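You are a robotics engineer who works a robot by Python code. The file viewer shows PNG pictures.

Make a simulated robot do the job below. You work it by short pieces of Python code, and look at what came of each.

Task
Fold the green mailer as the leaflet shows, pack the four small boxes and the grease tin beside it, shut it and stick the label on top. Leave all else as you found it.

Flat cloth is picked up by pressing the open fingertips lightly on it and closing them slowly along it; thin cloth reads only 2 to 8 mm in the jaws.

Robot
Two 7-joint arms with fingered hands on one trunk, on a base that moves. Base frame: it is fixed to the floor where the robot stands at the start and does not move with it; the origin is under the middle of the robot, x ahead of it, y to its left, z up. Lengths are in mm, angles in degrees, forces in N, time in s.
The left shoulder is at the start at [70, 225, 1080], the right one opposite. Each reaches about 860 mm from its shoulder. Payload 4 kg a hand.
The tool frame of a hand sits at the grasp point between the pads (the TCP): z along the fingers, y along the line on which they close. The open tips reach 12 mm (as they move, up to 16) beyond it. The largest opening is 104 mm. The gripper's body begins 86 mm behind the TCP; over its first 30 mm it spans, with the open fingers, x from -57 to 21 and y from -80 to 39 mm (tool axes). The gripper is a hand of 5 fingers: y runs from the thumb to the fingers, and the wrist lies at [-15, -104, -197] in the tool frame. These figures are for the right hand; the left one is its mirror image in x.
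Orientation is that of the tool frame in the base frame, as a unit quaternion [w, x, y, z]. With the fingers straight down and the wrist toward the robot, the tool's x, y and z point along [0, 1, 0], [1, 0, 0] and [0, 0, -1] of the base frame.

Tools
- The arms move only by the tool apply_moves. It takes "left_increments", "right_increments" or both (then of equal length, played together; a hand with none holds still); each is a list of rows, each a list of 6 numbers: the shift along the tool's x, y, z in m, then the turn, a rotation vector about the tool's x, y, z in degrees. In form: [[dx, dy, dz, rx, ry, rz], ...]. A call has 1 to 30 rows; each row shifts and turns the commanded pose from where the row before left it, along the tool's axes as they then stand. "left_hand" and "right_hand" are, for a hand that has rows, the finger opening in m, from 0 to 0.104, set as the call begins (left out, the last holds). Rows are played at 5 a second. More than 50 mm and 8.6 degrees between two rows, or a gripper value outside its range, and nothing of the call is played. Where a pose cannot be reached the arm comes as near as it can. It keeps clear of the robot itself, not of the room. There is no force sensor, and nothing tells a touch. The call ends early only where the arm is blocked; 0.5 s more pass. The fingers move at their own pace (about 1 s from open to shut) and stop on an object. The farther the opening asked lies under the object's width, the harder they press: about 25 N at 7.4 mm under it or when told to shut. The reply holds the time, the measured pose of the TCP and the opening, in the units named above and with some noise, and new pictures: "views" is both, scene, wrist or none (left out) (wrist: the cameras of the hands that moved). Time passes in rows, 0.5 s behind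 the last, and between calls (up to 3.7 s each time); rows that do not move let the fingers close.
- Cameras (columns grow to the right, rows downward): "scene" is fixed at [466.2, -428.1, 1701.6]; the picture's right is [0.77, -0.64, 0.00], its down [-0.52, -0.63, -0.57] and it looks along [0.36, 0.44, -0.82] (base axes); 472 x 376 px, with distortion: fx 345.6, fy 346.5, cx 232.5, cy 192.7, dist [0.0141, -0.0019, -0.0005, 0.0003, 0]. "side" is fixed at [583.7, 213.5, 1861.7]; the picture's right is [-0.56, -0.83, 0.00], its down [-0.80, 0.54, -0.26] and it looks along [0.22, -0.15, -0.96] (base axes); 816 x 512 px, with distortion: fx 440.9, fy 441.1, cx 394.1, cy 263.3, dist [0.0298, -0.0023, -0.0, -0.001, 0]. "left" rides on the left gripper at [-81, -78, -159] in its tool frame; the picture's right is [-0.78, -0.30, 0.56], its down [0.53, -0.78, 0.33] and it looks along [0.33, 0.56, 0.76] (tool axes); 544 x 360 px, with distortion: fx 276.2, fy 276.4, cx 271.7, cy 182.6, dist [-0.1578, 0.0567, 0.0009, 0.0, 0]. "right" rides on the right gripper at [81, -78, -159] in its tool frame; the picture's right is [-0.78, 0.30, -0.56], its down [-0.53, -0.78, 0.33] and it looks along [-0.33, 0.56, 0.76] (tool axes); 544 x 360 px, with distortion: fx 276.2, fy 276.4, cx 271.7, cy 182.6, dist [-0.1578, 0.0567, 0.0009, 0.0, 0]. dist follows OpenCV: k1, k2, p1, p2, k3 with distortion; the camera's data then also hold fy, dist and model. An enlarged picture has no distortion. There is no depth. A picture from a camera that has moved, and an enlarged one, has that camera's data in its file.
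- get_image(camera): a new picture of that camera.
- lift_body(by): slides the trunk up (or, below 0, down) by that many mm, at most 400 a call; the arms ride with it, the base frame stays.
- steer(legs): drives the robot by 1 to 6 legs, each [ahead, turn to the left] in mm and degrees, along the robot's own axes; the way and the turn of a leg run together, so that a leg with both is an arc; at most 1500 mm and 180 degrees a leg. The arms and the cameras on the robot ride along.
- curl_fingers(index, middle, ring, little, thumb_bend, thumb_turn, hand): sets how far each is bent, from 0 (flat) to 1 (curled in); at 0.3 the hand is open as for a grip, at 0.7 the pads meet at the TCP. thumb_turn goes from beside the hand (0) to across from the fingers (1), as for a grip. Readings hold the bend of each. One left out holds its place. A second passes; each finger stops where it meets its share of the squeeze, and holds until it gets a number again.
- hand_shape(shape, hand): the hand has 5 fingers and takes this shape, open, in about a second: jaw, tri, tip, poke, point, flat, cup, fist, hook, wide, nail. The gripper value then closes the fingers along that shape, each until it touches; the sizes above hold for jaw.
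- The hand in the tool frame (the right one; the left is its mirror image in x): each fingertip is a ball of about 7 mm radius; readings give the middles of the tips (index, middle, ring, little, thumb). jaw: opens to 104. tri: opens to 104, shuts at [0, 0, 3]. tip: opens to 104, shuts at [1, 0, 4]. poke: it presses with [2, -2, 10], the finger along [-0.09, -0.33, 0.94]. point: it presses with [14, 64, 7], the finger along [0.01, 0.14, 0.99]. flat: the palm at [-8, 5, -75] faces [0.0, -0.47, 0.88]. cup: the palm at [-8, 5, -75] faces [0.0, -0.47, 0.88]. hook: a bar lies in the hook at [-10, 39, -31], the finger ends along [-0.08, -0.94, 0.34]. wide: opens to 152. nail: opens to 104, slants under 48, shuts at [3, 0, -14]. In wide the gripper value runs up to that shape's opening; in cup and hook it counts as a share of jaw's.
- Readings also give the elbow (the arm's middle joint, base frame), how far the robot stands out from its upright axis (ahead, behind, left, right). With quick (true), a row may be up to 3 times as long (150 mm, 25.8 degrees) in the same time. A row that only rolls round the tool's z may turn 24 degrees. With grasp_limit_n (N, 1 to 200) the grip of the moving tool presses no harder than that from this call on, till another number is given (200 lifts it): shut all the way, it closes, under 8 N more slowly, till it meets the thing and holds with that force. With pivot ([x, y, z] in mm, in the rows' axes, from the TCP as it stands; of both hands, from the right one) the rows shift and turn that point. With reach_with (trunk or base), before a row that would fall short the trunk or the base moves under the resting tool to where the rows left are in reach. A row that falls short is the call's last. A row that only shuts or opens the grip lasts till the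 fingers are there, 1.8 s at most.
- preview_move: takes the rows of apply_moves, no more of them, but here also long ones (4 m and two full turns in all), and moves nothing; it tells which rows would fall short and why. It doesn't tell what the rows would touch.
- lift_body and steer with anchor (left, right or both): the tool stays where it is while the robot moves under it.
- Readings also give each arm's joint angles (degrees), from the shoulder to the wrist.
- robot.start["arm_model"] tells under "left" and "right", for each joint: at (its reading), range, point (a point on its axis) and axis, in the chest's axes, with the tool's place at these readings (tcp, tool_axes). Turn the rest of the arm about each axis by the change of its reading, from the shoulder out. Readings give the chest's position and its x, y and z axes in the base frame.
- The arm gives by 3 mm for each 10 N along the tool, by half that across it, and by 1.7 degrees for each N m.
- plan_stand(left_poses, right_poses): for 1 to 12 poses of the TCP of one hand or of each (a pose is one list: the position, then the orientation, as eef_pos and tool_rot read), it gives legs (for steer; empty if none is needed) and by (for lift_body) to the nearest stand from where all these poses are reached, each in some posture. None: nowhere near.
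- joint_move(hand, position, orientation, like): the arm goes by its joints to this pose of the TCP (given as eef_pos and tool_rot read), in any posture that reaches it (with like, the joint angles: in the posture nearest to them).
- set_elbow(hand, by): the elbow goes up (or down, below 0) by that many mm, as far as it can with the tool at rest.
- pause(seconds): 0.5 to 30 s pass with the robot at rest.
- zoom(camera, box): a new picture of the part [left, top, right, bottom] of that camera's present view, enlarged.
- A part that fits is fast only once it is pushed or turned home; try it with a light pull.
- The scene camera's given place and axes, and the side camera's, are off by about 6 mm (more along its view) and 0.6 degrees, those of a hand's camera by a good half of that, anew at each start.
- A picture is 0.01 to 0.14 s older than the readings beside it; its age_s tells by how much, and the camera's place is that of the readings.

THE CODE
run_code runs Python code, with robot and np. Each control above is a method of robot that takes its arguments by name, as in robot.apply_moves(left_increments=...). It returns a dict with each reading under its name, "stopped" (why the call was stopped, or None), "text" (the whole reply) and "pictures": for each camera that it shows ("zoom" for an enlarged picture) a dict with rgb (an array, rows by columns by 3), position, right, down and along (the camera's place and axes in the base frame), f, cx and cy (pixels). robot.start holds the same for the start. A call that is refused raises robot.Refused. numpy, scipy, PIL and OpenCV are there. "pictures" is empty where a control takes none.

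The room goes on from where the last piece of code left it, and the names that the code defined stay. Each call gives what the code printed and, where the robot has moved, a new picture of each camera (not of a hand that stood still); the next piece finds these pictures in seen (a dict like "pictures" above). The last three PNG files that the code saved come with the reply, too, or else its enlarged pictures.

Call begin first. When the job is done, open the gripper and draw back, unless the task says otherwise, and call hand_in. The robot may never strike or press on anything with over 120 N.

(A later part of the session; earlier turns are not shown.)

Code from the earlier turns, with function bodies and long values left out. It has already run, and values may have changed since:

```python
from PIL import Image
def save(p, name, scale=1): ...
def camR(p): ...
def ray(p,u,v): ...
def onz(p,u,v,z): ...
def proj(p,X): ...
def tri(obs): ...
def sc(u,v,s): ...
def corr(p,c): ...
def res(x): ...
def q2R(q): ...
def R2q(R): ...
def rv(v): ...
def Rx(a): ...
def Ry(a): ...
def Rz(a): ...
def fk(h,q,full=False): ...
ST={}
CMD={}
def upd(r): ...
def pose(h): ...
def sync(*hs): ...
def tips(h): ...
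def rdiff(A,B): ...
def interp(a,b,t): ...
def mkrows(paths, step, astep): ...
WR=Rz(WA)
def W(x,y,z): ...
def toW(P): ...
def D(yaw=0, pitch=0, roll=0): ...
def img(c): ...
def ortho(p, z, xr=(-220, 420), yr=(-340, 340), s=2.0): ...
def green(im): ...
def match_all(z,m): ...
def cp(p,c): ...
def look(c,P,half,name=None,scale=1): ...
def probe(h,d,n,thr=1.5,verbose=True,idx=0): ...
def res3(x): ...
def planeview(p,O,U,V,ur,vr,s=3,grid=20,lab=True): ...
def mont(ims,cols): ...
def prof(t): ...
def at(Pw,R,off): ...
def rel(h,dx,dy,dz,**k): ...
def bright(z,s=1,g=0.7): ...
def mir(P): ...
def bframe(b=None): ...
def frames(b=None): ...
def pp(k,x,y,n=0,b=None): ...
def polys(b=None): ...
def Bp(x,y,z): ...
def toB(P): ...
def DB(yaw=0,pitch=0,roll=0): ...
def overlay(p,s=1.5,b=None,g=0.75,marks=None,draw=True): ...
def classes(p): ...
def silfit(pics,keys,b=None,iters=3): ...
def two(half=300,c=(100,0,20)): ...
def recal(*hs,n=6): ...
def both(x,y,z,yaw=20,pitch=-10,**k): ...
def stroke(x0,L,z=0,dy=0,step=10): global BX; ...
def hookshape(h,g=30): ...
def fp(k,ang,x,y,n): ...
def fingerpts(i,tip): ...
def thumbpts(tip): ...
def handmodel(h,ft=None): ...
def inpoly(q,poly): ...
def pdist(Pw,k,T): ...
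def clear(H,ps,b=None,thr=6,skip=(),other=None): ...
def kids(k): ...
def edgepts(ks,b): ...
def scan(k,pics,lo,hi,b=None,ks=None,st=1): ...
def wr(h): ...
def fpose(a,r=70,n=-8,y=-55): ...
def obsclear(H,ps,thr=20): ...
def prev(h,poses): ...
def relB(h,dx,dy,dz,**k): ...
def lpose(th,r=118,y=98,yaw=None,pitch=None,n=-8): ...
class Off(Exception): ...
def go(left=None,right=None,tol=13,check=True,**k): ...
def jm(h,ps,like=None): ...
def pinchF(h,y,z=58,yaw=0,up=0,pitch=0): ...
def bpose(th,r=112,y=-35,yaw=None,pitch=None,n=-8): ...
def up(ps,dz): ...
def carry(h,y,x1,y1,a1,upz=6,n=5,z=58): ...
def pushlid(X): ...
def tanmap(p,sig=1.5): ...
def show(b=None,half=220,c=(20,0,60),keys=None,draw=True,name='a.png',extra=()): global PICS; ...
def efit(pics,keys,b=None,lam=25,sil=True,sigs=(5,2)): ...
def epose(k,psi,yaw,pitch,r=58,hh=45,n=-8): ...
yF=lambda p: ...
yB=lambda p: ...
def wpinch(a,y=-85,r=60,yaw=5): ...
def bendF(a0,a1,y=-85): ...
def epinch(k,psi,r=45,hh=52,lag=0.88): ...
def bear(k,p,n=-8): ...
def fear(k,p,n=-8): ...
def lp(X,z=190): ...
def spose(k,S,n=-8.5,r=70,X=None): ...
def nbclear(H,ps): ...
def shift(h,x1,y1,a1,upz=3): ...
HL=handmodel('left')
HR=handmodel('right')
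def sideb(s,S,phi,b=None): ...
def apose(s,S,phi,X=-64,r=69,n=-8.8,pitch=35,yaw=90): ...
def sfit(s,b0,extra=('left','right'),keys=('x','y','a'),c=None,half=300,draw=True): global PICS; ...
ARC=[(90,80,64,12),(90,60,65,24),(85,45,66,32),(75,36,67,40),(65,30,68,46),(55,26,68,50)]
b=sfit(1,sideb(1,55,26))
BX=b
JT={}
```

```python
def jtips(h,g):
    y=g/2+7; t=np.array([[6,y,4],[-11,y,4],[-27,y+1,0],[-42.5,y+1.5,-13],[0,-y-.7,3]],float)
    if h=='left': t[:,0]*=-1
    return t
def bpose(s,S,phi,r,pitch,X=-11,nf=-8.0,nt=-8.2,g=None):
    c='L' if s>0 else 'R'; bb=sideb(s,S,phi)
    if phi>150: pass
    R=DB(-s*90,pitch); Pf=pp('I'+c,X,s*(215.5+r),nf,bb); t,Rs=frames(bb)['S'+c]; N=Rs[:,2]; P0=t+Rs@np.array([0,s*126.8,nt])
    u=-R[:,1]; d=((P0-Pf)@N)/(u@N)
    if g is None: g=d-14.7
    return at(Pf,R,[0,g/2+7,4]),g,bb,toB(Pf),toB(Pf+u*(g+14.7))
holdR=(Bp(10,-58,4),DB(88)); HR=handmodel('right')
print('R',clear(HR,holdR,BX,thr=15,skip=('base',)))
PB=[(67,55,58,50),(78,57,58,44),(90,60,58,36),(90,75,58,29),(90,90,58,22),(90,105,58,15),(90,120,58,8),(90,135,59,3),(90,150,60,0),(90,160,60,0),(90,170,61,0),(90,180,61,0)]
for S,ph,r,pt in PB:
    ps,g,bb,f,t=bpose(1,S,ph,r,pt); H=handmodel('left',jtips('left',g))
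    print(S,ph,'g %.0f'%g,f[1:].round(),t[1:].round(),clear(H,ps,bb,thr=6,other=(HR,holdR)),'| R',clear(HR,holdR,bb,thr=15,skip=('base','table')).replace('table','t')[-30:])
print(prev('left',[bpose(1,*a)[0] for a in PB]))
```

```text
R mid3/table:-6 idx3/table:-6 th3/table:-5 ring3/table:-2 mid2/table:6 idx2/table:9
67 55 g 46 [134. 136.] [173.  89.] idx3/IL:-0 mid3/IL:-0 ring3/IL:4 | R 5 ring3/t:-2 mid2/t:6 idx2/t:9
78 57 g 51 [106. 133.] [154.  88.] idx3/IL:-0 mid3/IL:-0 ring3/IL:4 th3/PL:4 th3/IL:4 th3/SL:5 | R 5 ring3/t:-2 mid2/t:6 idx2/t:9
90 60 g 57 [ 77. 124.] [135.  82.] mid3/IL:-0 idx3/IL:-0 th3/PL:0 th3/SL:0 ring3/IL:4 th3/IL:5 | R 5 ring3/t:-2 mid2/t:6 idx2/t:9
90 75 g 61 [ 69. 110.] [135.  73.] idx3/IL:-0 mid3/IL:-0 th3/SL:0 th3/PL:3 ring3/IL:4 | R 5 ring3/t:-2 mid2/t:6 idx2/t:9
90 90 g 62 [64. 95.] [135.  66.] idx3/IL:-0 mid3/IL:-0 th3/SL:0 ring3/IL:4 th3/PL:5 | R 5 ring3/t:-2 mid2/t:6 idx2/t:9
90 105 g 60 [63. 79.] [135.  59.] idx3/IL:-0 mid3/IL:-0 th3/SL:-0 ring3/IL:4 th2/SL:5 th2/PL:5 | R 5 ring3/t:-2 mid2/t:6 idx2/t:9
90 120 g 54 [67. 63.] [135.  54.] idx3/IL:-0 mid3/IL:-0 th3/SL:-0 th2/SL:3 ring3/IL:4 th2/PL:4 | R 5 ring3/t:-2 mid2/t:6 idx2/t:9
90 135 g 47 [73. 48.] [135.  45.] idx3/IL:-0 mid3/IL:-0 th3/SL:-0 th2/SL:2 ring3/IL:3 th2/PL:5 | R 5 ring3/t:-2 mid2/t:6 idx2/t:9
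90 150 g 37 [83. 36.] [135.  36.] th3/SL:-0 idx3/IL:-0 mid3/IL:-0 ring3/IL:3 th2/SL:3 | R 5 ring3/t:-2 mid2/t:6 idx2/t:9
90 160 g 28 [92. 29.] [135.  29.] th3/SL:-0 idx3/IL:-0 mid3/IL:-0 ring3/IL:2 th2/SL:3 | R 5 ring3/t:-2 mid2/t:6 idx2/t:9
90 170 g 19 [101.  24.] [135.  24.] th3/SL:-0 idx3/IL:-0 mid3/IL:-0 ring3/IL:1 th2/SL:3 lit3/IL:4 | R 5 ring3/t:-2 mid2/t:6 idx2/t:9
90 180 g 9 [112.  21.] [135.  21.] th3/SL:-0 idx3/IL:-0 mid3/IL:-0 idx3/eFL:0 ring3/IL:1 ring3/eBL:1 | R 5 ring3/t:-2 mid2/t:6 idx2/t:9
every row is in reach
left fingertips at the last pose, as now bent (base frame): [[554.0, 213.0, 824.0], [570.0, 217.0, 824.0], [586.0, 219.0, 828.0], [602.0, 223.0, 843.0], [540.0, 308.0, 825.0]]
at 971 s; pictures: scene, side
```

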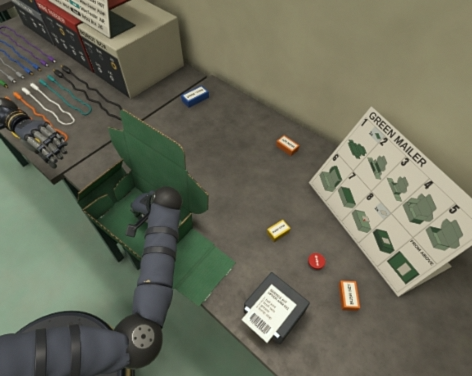

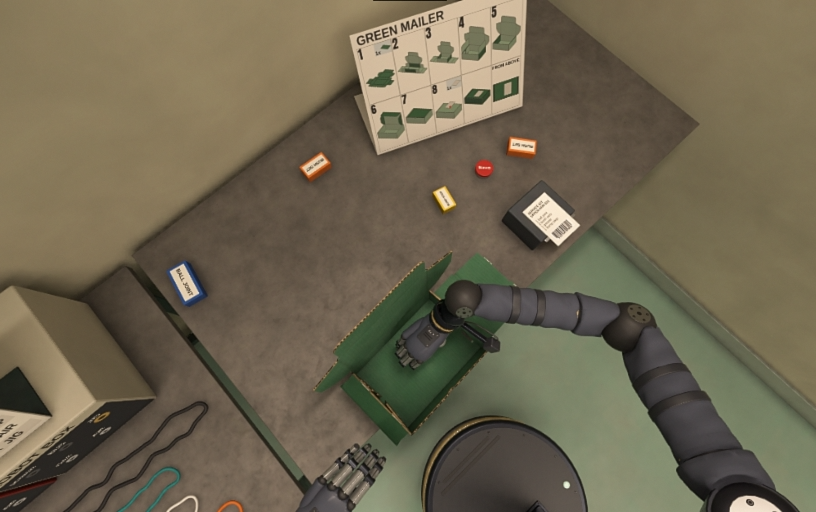

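```python
go(right=up(holdR,22),quiet=True); go(right=holdR,step=6)
PB=[(67,55,58,56,64),(78,57,58,49,64),(90,60,58,42,64),(90,75,58,33,64),(90,90,58,25,64),(90,105,58,18,None)]
for S,ph,r,pt,g in PB:
    ps,g,bb,f,t=bpose(1,S,ph,r,pt,g=g); H=handmodel('left',jtips('left',g))
    print(S,ph,'g %.0f'%g,f[1:].round(),t[1:].round(),clear(H,ps,bb,thr=6,other=(HR,holdR)))
p1=bpose(1,67,55,58,56,g=64)[0]; p0=(p1[0]+WR@Rz(BX['a'])@np.array([0,30,12.]),p1[1])
go(left=[(p0[0]+WR@np.array([0,30,20.]),p0[1]),p0],lg=64)
go(left=[bpose(1,S,ph,r,pt,g=g)[0] for S,ph,r,pt,g in PB[:5]],step=7,astep=3)
b=sfit(1,sideb(1,90,90))
```

```text
right pos [608.7  88.4 814.3] err [0.8 0.1 7.3] rot [-0.3 -0.4  0. ] q [56, 34, -63, 78, 93, -70, -61] gap 59.1
67 55 g 64 [134. 136.] [178.  70.] idx3/IL:-0 mid3/IL:-0 ring3/IL:4
78 57 g 64 [106. 133.] [158.  74.] idx3/IL:-0 mid3/IL:-0 ring3/IL:4
90 60 g 64 [ 77. 124.] [136.  71.] idx3/IL:-0 mid3/IL:-0 th3/SL:1 ring3/IL:4 th3/PL:6
90 75 g 64 [ 69. 110.] [135.  67.] idx3/IL:-0 mid3/IL:-0 th3/SL:-0 ring3/IL:4 th3/PL:6
90 90 g 64 [64. 95.] [135.  61.] idx3/IL:-0 mid3/IL:-0 th3/SL:0 ring3/IL:4
90 105 g 61 [63. 79.] [135.  55.] idx3/IL:-0 mid3/IL:-0 th3/SL:-0 ring3/IL:4 th2/SL:6
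left pos [536.6 325.8 921. ] err [ 0.3 -0.2  0.5] rot [-0.1 -0.1 -0.1] q [29, 40, -32, 82, 141, -68, -91] gap 63.6
left pos [553.3 237.9 885.8] err [-1.2 -1.6  1. ] rot [-0.2 -0.  -0.2] q [49, 38, -57, 92, 108, -52, -58] gap 64.2
{'x': -128.2, 'y': -71.2, 'a': 3.4, 'SL': 90.6, 'IL': 43.2}
{'x': -128.2, 'y': -71.2, 'a': 3.4, 'SL': 90.6, 'IL': 44.2}
S 90.6 phi 88.3
at 980 s; pictures: scene, right, left, side, a.png
```

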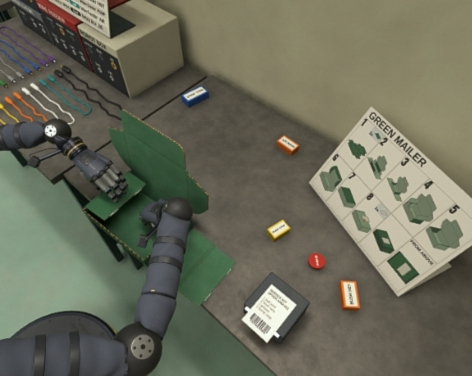

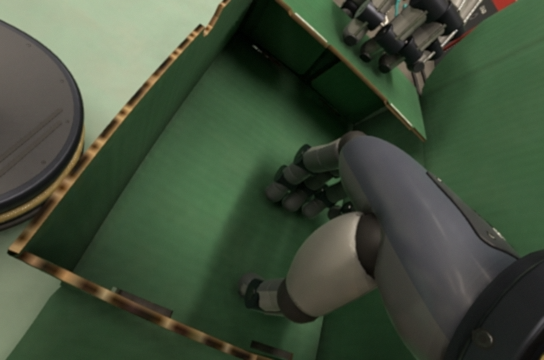

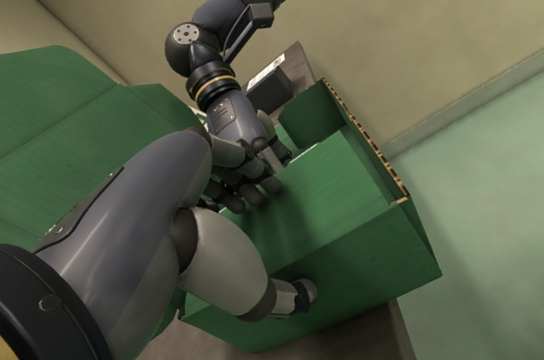

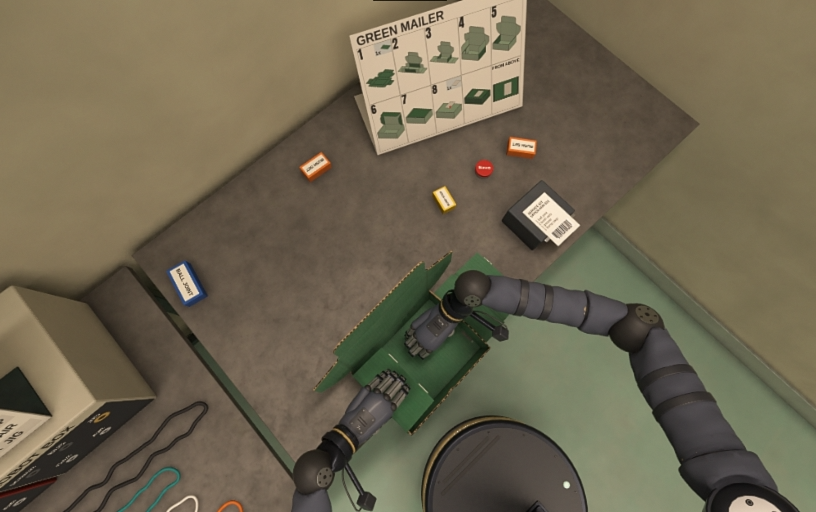

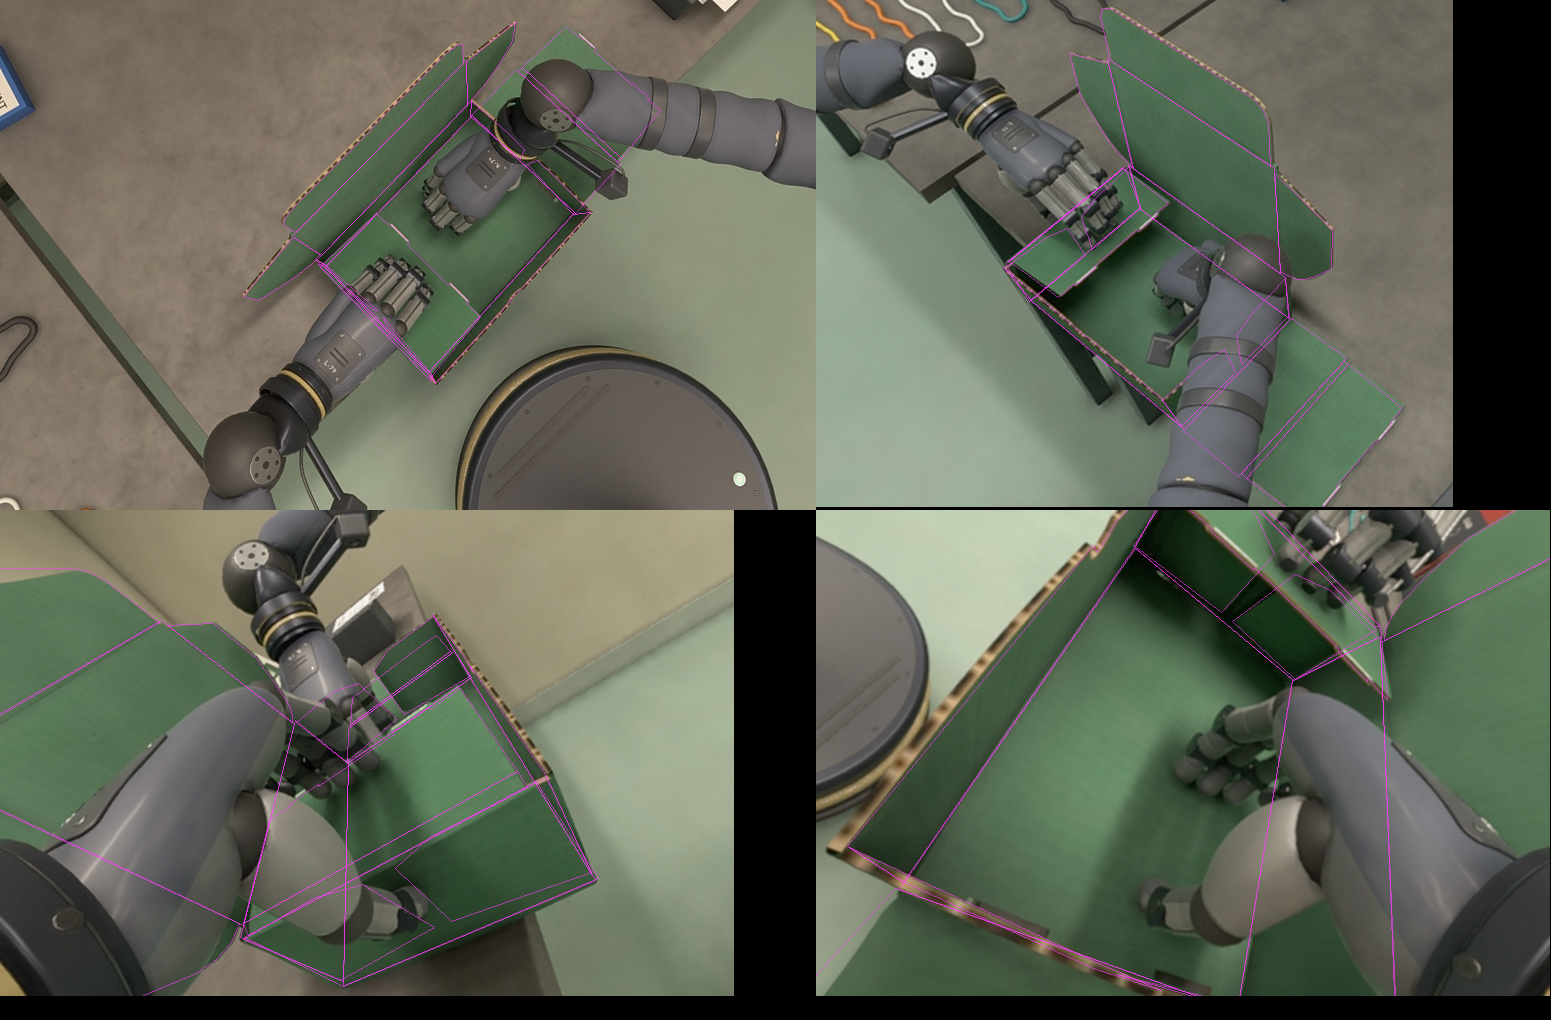

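```python
BX.update(x=b['x'],y=b['y'],a=b['a'])
for S,ph,r,pt in [(90,100,58,20),(90,110,58,16),(90,120,58,11),(90,128,59,8),(90,136,59,6),(90,143,60,4),(90,150,60,3)]:
    ps,g,bb,f,t=bpose(1,S,ph,r,pt)
    if ph==100: go(left=ps,step=6,astep=3,quiet=True)
    else: go(left=ps,lg=g,step=6,astep=3,quiet=True)
    print(ph,round(g),ST['left_finger_gap'],[toB(x)[1:].round().tolist() for x in tips('left')[[0,1,4]]])
b=sfit(1,sideb(1,90,150))
```

```text
100 62 64.1 [[62.0, 85.0], [63.0, 84.0], [136.0, 58.0]]
110 59 52.9 [[71.0, 75.0], [69.0, 75.0], [134.0, 58.0]]
120 55 54.9 [[67.0, 64.0], [66.0, 65.0], [135.0, 52.0]]
128 52 49.5 [[72.0, 56.0], [70.0, 57.0], [136.0, 48.0]]
136 47 45.7 [[77.0, 49.0], [74.0, 50.0], [135.0, 44.0]]
143 43 42.2 [[82.0, 42.0], [80.0, 44.0], [134.0, 40.0]]
150 37 35.4 [[89.0, 37.0], [86.0, 38.0], [133.0, 37.0]]
{'x': -127.7, 'y': -71.2, 'a': 3.6, 'SL': 90.4, 'IL': 78.2}
{'x': -127.3, 'y': -71.2, 'a': 3.5, 'SL': 90.2, 'IL': 76.2}
S 90.2 phi 152.8
at 986 s; pictures: scene, left, side, a.png
```

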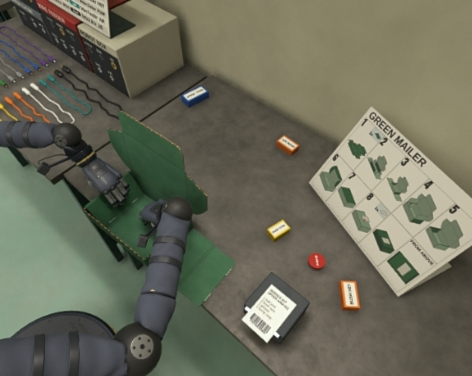

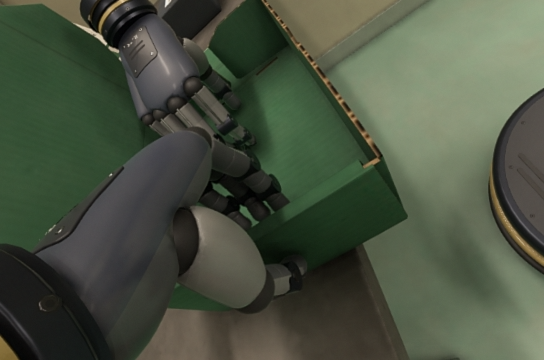

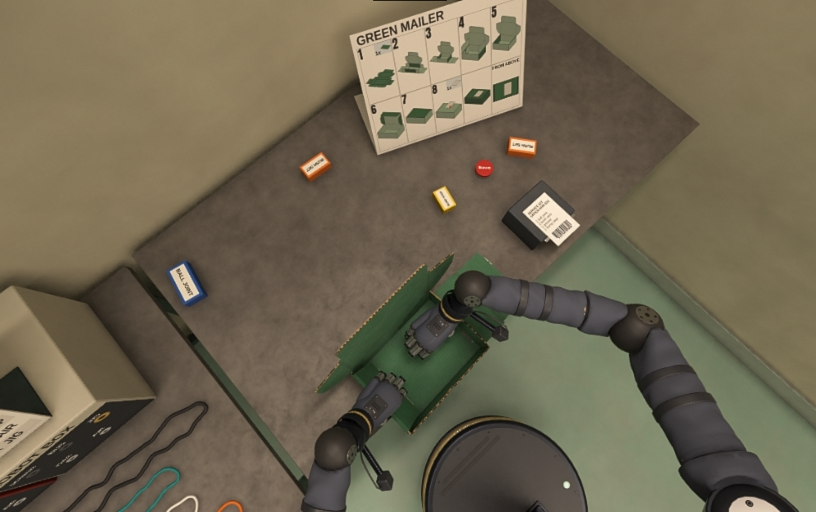

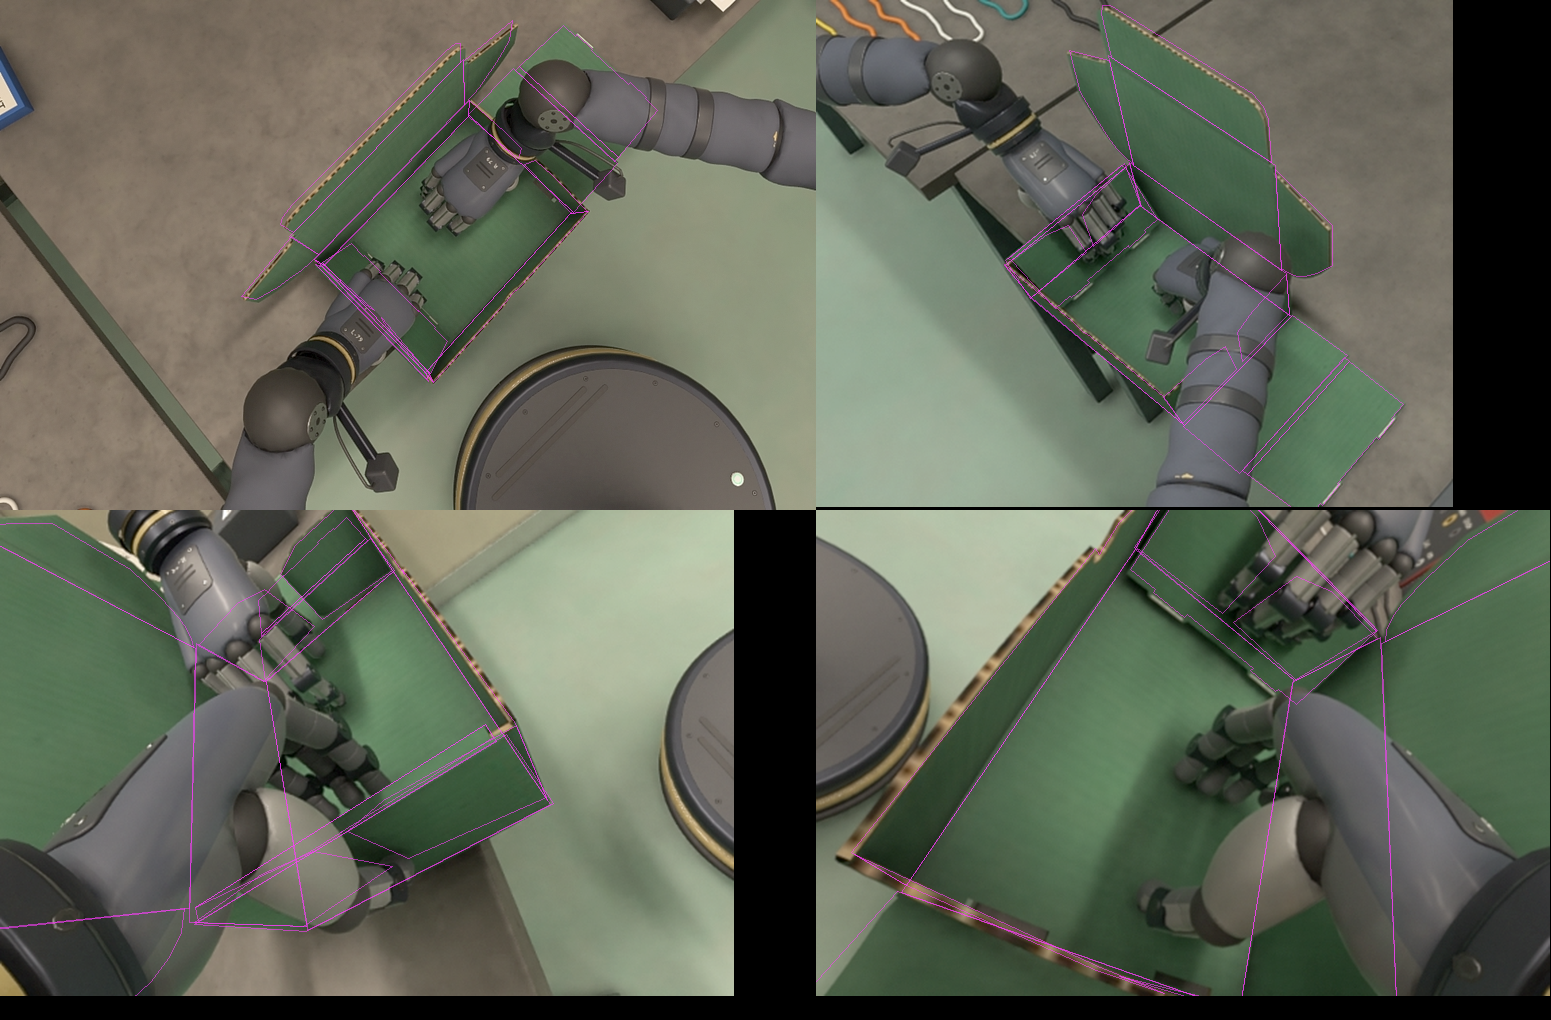

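```python
for S,ph,r,pt in [(90,157,60,2),(90,163,60,1),(90,169,61,0),(90,174,61,0),(90,180,61,0)]:
    ps,g,bb,f,t=bpose(1,S,ph,r,pt)
    go(left=ps,lg=g,step=6,astep=3,quiet=True)
    print(ph,round(g),ST['left_finger_gap'],[toB(x)[1:].round().tolist() for x in tips('left')[[0,1,4]]])
go(lg=0,lim=20,hold=4)
print(ST['left_finger_gap'],[toB(x)[1:].round().tolist() for x in tips('left')[[0,1,4]]])
b=show(sideb(1,90,180),half=220,c=(0,90,40),extra=['left','right'],draw=False)
```

```text
157 31 31.4 [[96.0, 33.0], [94.0, 34.0], [131.0, 33.0]]
163 26 26.2 [[97.0, 33.0], [95.0, 34.0], [132.0, 33.0]]
169 20 22.5 [[100.0, 32.0], [99.0, 32.0], [133.0, 33.0]]
174 15 22.4 [[101.0, 32.0], [100.0, 32.0], [132.0, 32.0]]
180 8 22.1 [[100.0, 32.0], [99.0, 32.0], [132.0, 31.0]]
left pos [552.7 253.9 837.2] err [ 3.1 -6.1  9.5] rot [-0.7  0.3  0.1] q [60, 34, -71, 90, 89, -60, -40] gap 22.0
22.0 [[99.0, 31.0], [100.0, 32.0], [132.0, 33.0]]
at 990 s; pictures: scene, left, side, a.png
```

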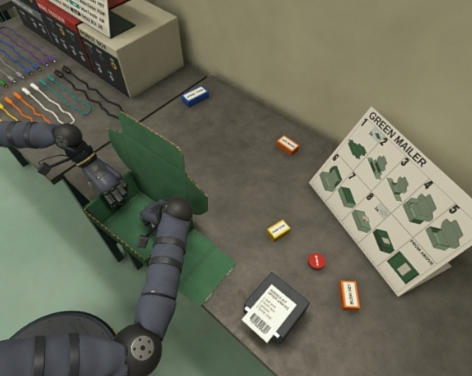

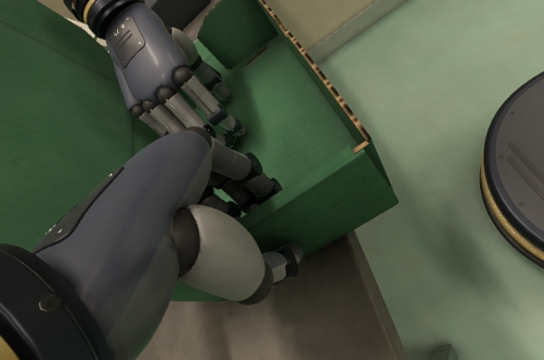

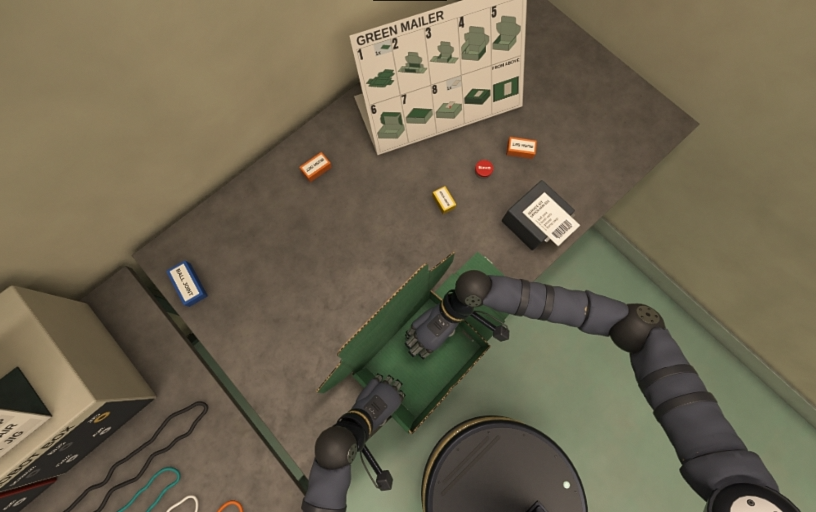

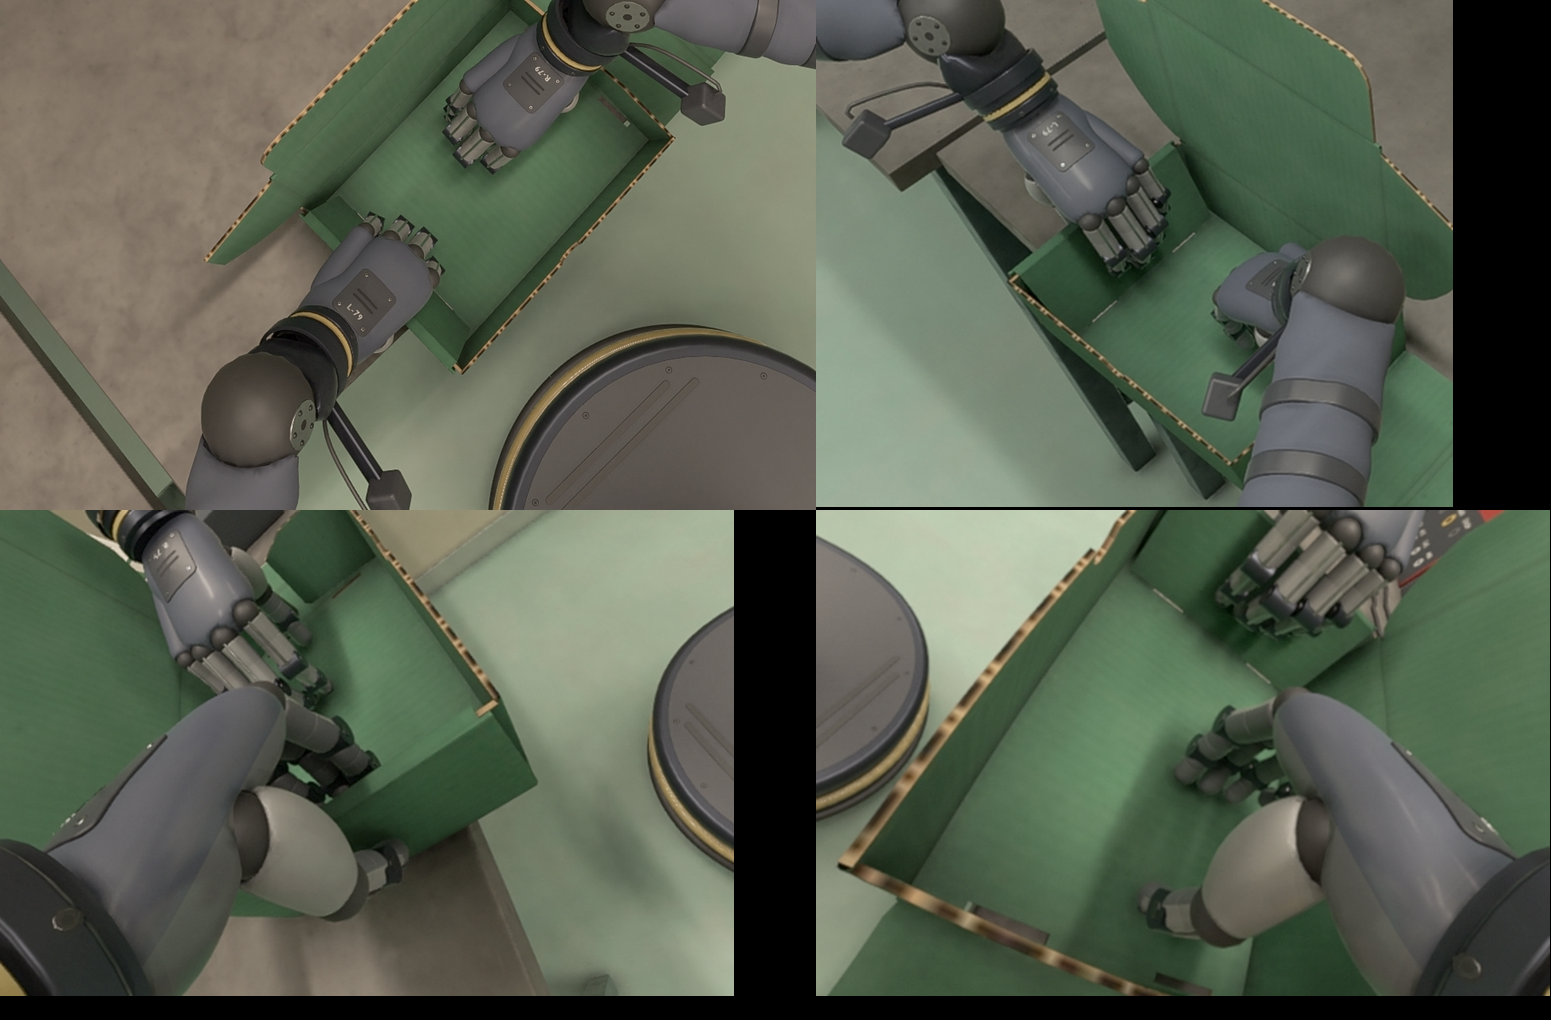

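```python
for i in range(4):
    relB('left',0,0,4,quiet=True,hold=1)
    print(i,(pose('left')[0]-CMD['left'][0]).round(1),ST['left_finger_gap'],[toB(x)[1:].round().tolist() for x in tips('left')[[0,1,4]]])
b=show(sideb(1,90,180),half=220,c=(0,90,40),extra=['left','right'],draw=False)
```

```text
0 [ 1.1 -4.6  7.1] 21.8 [[101.0, 32.0], [101.0, 33.0], [133.0, 34.0]]
1 [ 0.1 -4.2  2.9] 21.5 [[102.0, 32.0], [102.0, 33.0], [134.0, 34.0]]
2 [-0.5 -2.4 -0.3] 20.7 [[104.0, 32.0], [104.0, 34.0], [135.0, 34.0]]
3 [ 0.4 -1.9 -3.1] 20.2 [[105.0, 35.0], [104.0, 35.0], [135.0, 36.0]]
at 993 s; pictures: scene, left, side, a.png
```

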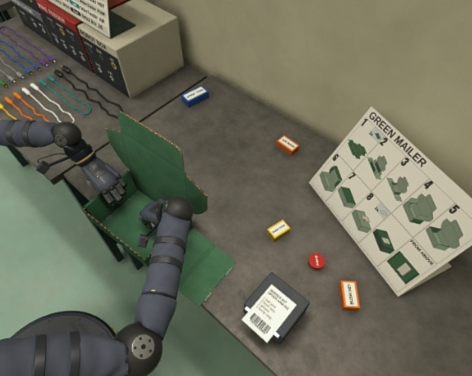

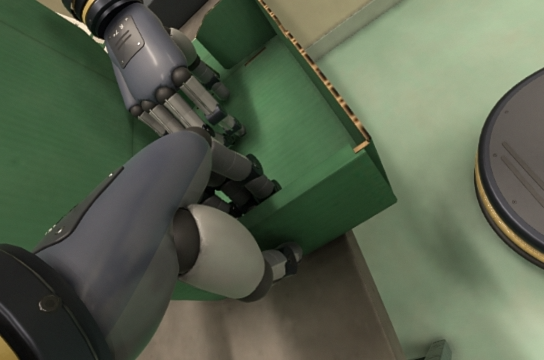

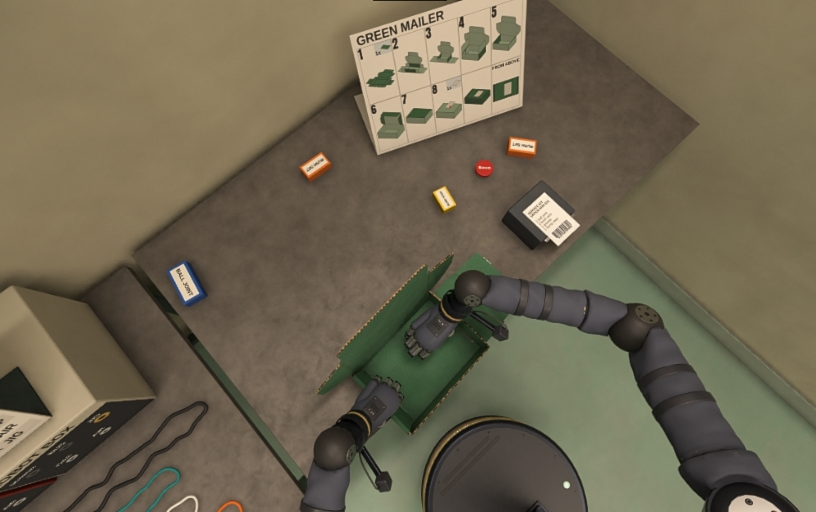

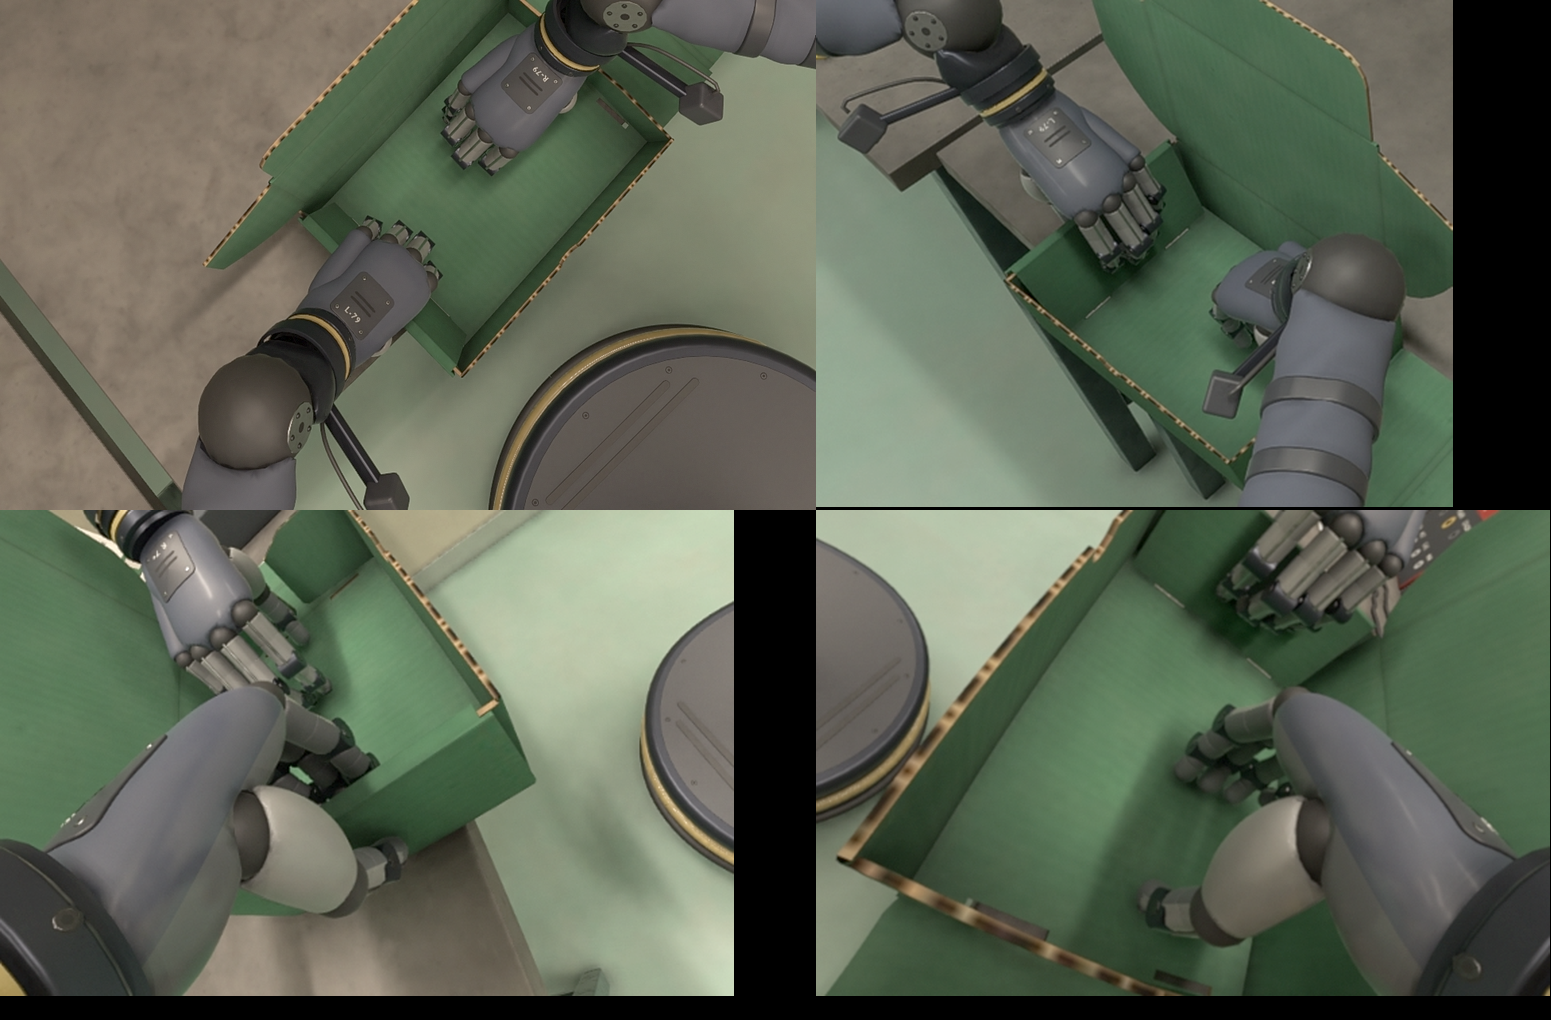

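```python
def zz(c,box): return cp(robot.zoom(camera=c,box=box)['pictures']['zoom'],c)
pics=[look('side',Bp(-60,115,40),55),look('scene',Bp(0,115,30),90),zz('left',[300,100,420,180]),zz('right',[210,0,430,145])]
b=dict(sideb(1,90,180),y=BX['y']+2)
mont([overlay(pics[0],.9,b,g=.6,draw=False),overlay(pics[1],1.25,b,g=.6,draw=False),overlay(pics[2],1.35,b,g=.6,draw=False),overlay(pics[3],1.35,b,g=.6,draw=False)],2).save('a.png')
print(ST['left_fingertips'])
```

```text
[[-6.0, 15.6, 2.6], [10.6, 16.9, 2.3], [26.8, 16.6, -1.1], [43.0, 15.9, -11.8], [0.8, -13.5, 2.0]]
at 993 s; pictures: a.png
```

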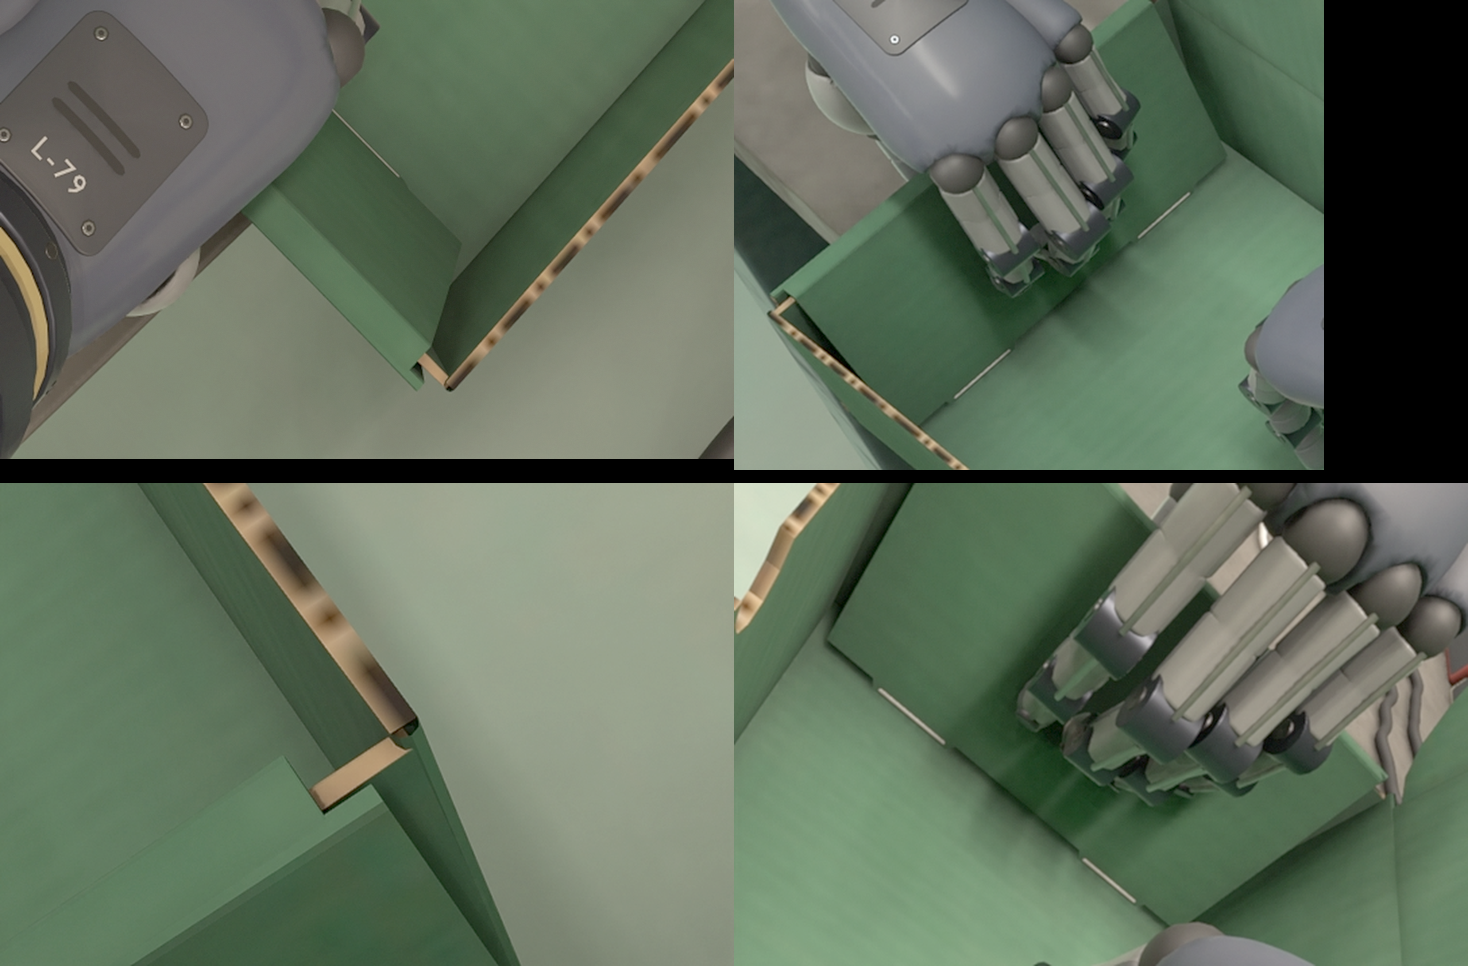

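```python
Z4=pics
bb=show(dict(BX,SL=90,PL=85,IL=85),half=300,c=(20,30,40),keys=['x','y','a','F','B'],extra=['left','right'])
BX=dict(bb)
def T2(*a):
    r=tri([(p,(u+.5)/s-.5,(v+.5)/s-.5) for p,s,u,v in a]) 
    return r
try:
    r=T2((Z4[3],1.35,829-734,641-483),(Z4[0],.9,462,241)); print(r)
except Exception as e: print(e)
```

```text
{'x': -130.1, 'y': -72.2, 'a': 3.9, 'F': 88.1, 'B': 86.4}
(array([487.8, 226.3, 806.9]), [0.25947986321872485, 0.25947986321872596])
at 993 s; pictures: a.png
```

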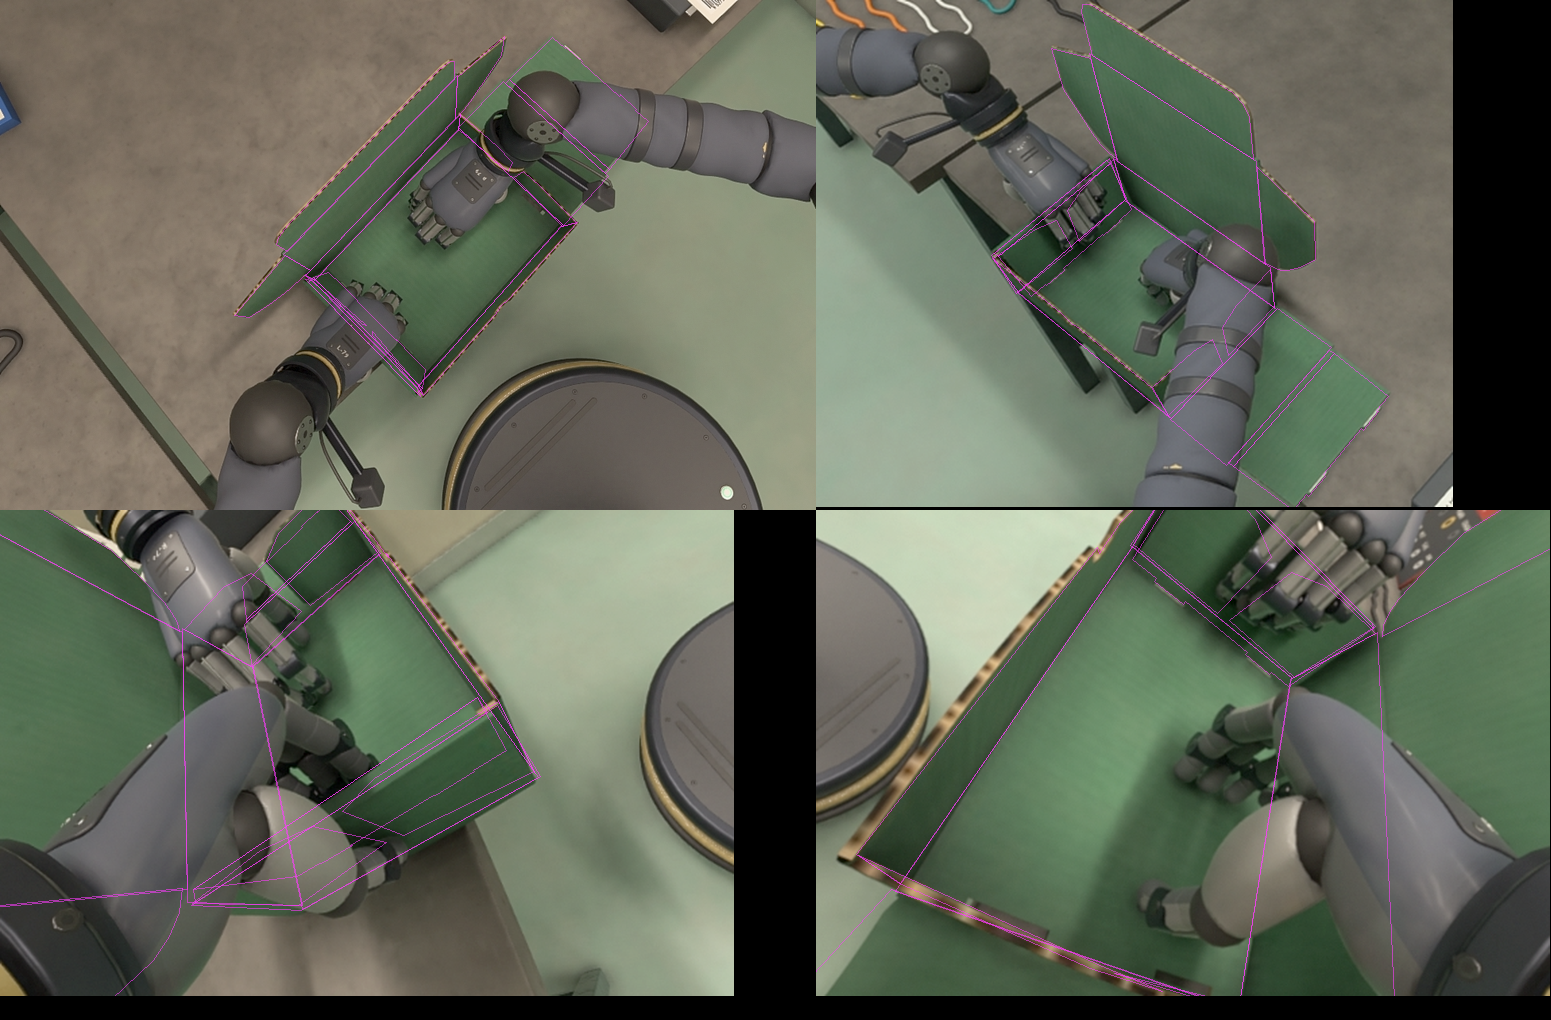

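```python
print(toB(np.array([487.8,226.3,806.9])))
def st(h='left'): print((WR@Rz(BX['a'])).T@(pose(h)[0]-CMD[h][0]),ST[h+'_finger_gap'],[toB(x)[1:].round(1).tolist() for x in tips(h)[[0,1,2,4]]])
go(lg=0,lim=200,hold=6,quiet=True); st()
upd(robot.pause(seconds=1)); st()
p=zz('right',[210,0,430,145]); bright(p,1.35,.6).save('a.png')
```

```text
[-75.6 104.2   3.9]
[ 0.7 -0.1 -0.8] 10.1 [[115.3, 37.7], [114.0, 38.0], [113.1, 41.1], [135.2, 37.5]]
[-0.2 -1.   0.3] 4.7 [[114.6, 36.9], [115.2, 39.3], [112.8, 42.9], [133.8, 37.9]]
at 996 s; pictures: scene, left, side, a.png
```

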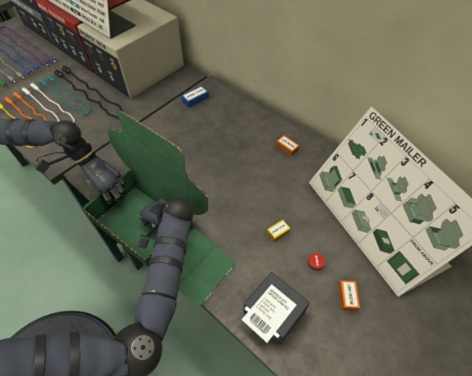

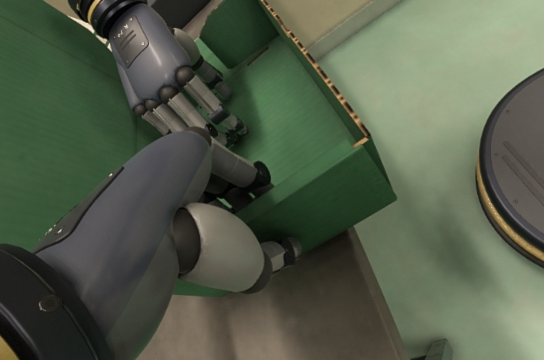

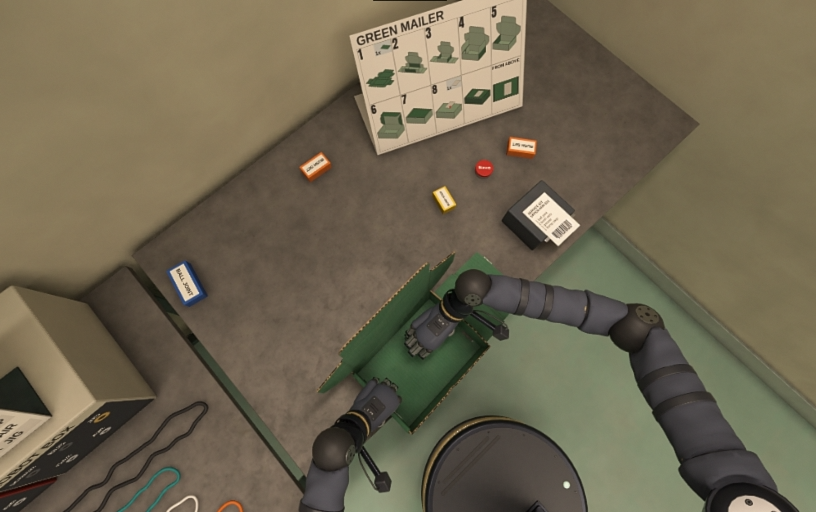

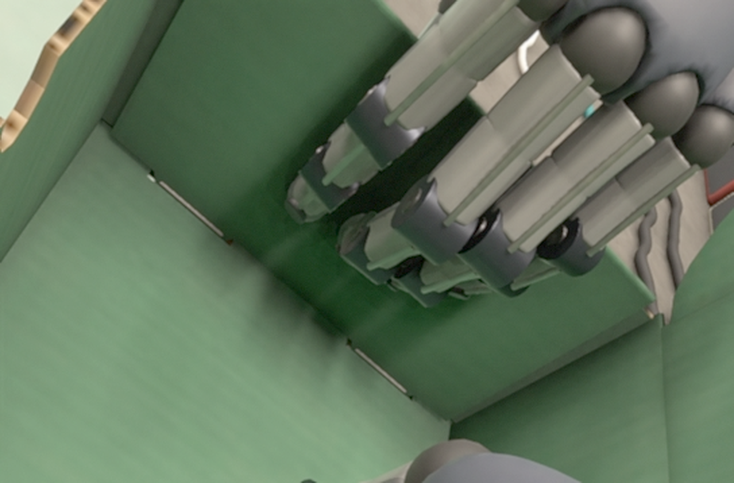

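```python
go(lg=50,hold=4,quiet=True); st()
p1=zz('right',[210,0,430,145])
relB('left',0,0,90,step=15,quiet=True)
p2=zz('right',[210,0,430,145]); p3=look('scene',Bp(0,115,30),90); p4=wr('left')
mont([bright(p1,1.35,.6),bright(p2,1.35,.6),bright(p3,1.25,.6),bright(p4,1.35,.6)],2).save('a.png')
```

```text
[-0.1 -0.7  0.9] 49.8 [[91.2, 37.3], [90.8, 36.8], [89.9, 40.0], [156.8, 38.6]]
at 1001 s; pictures: scene, left, side, a.png
```

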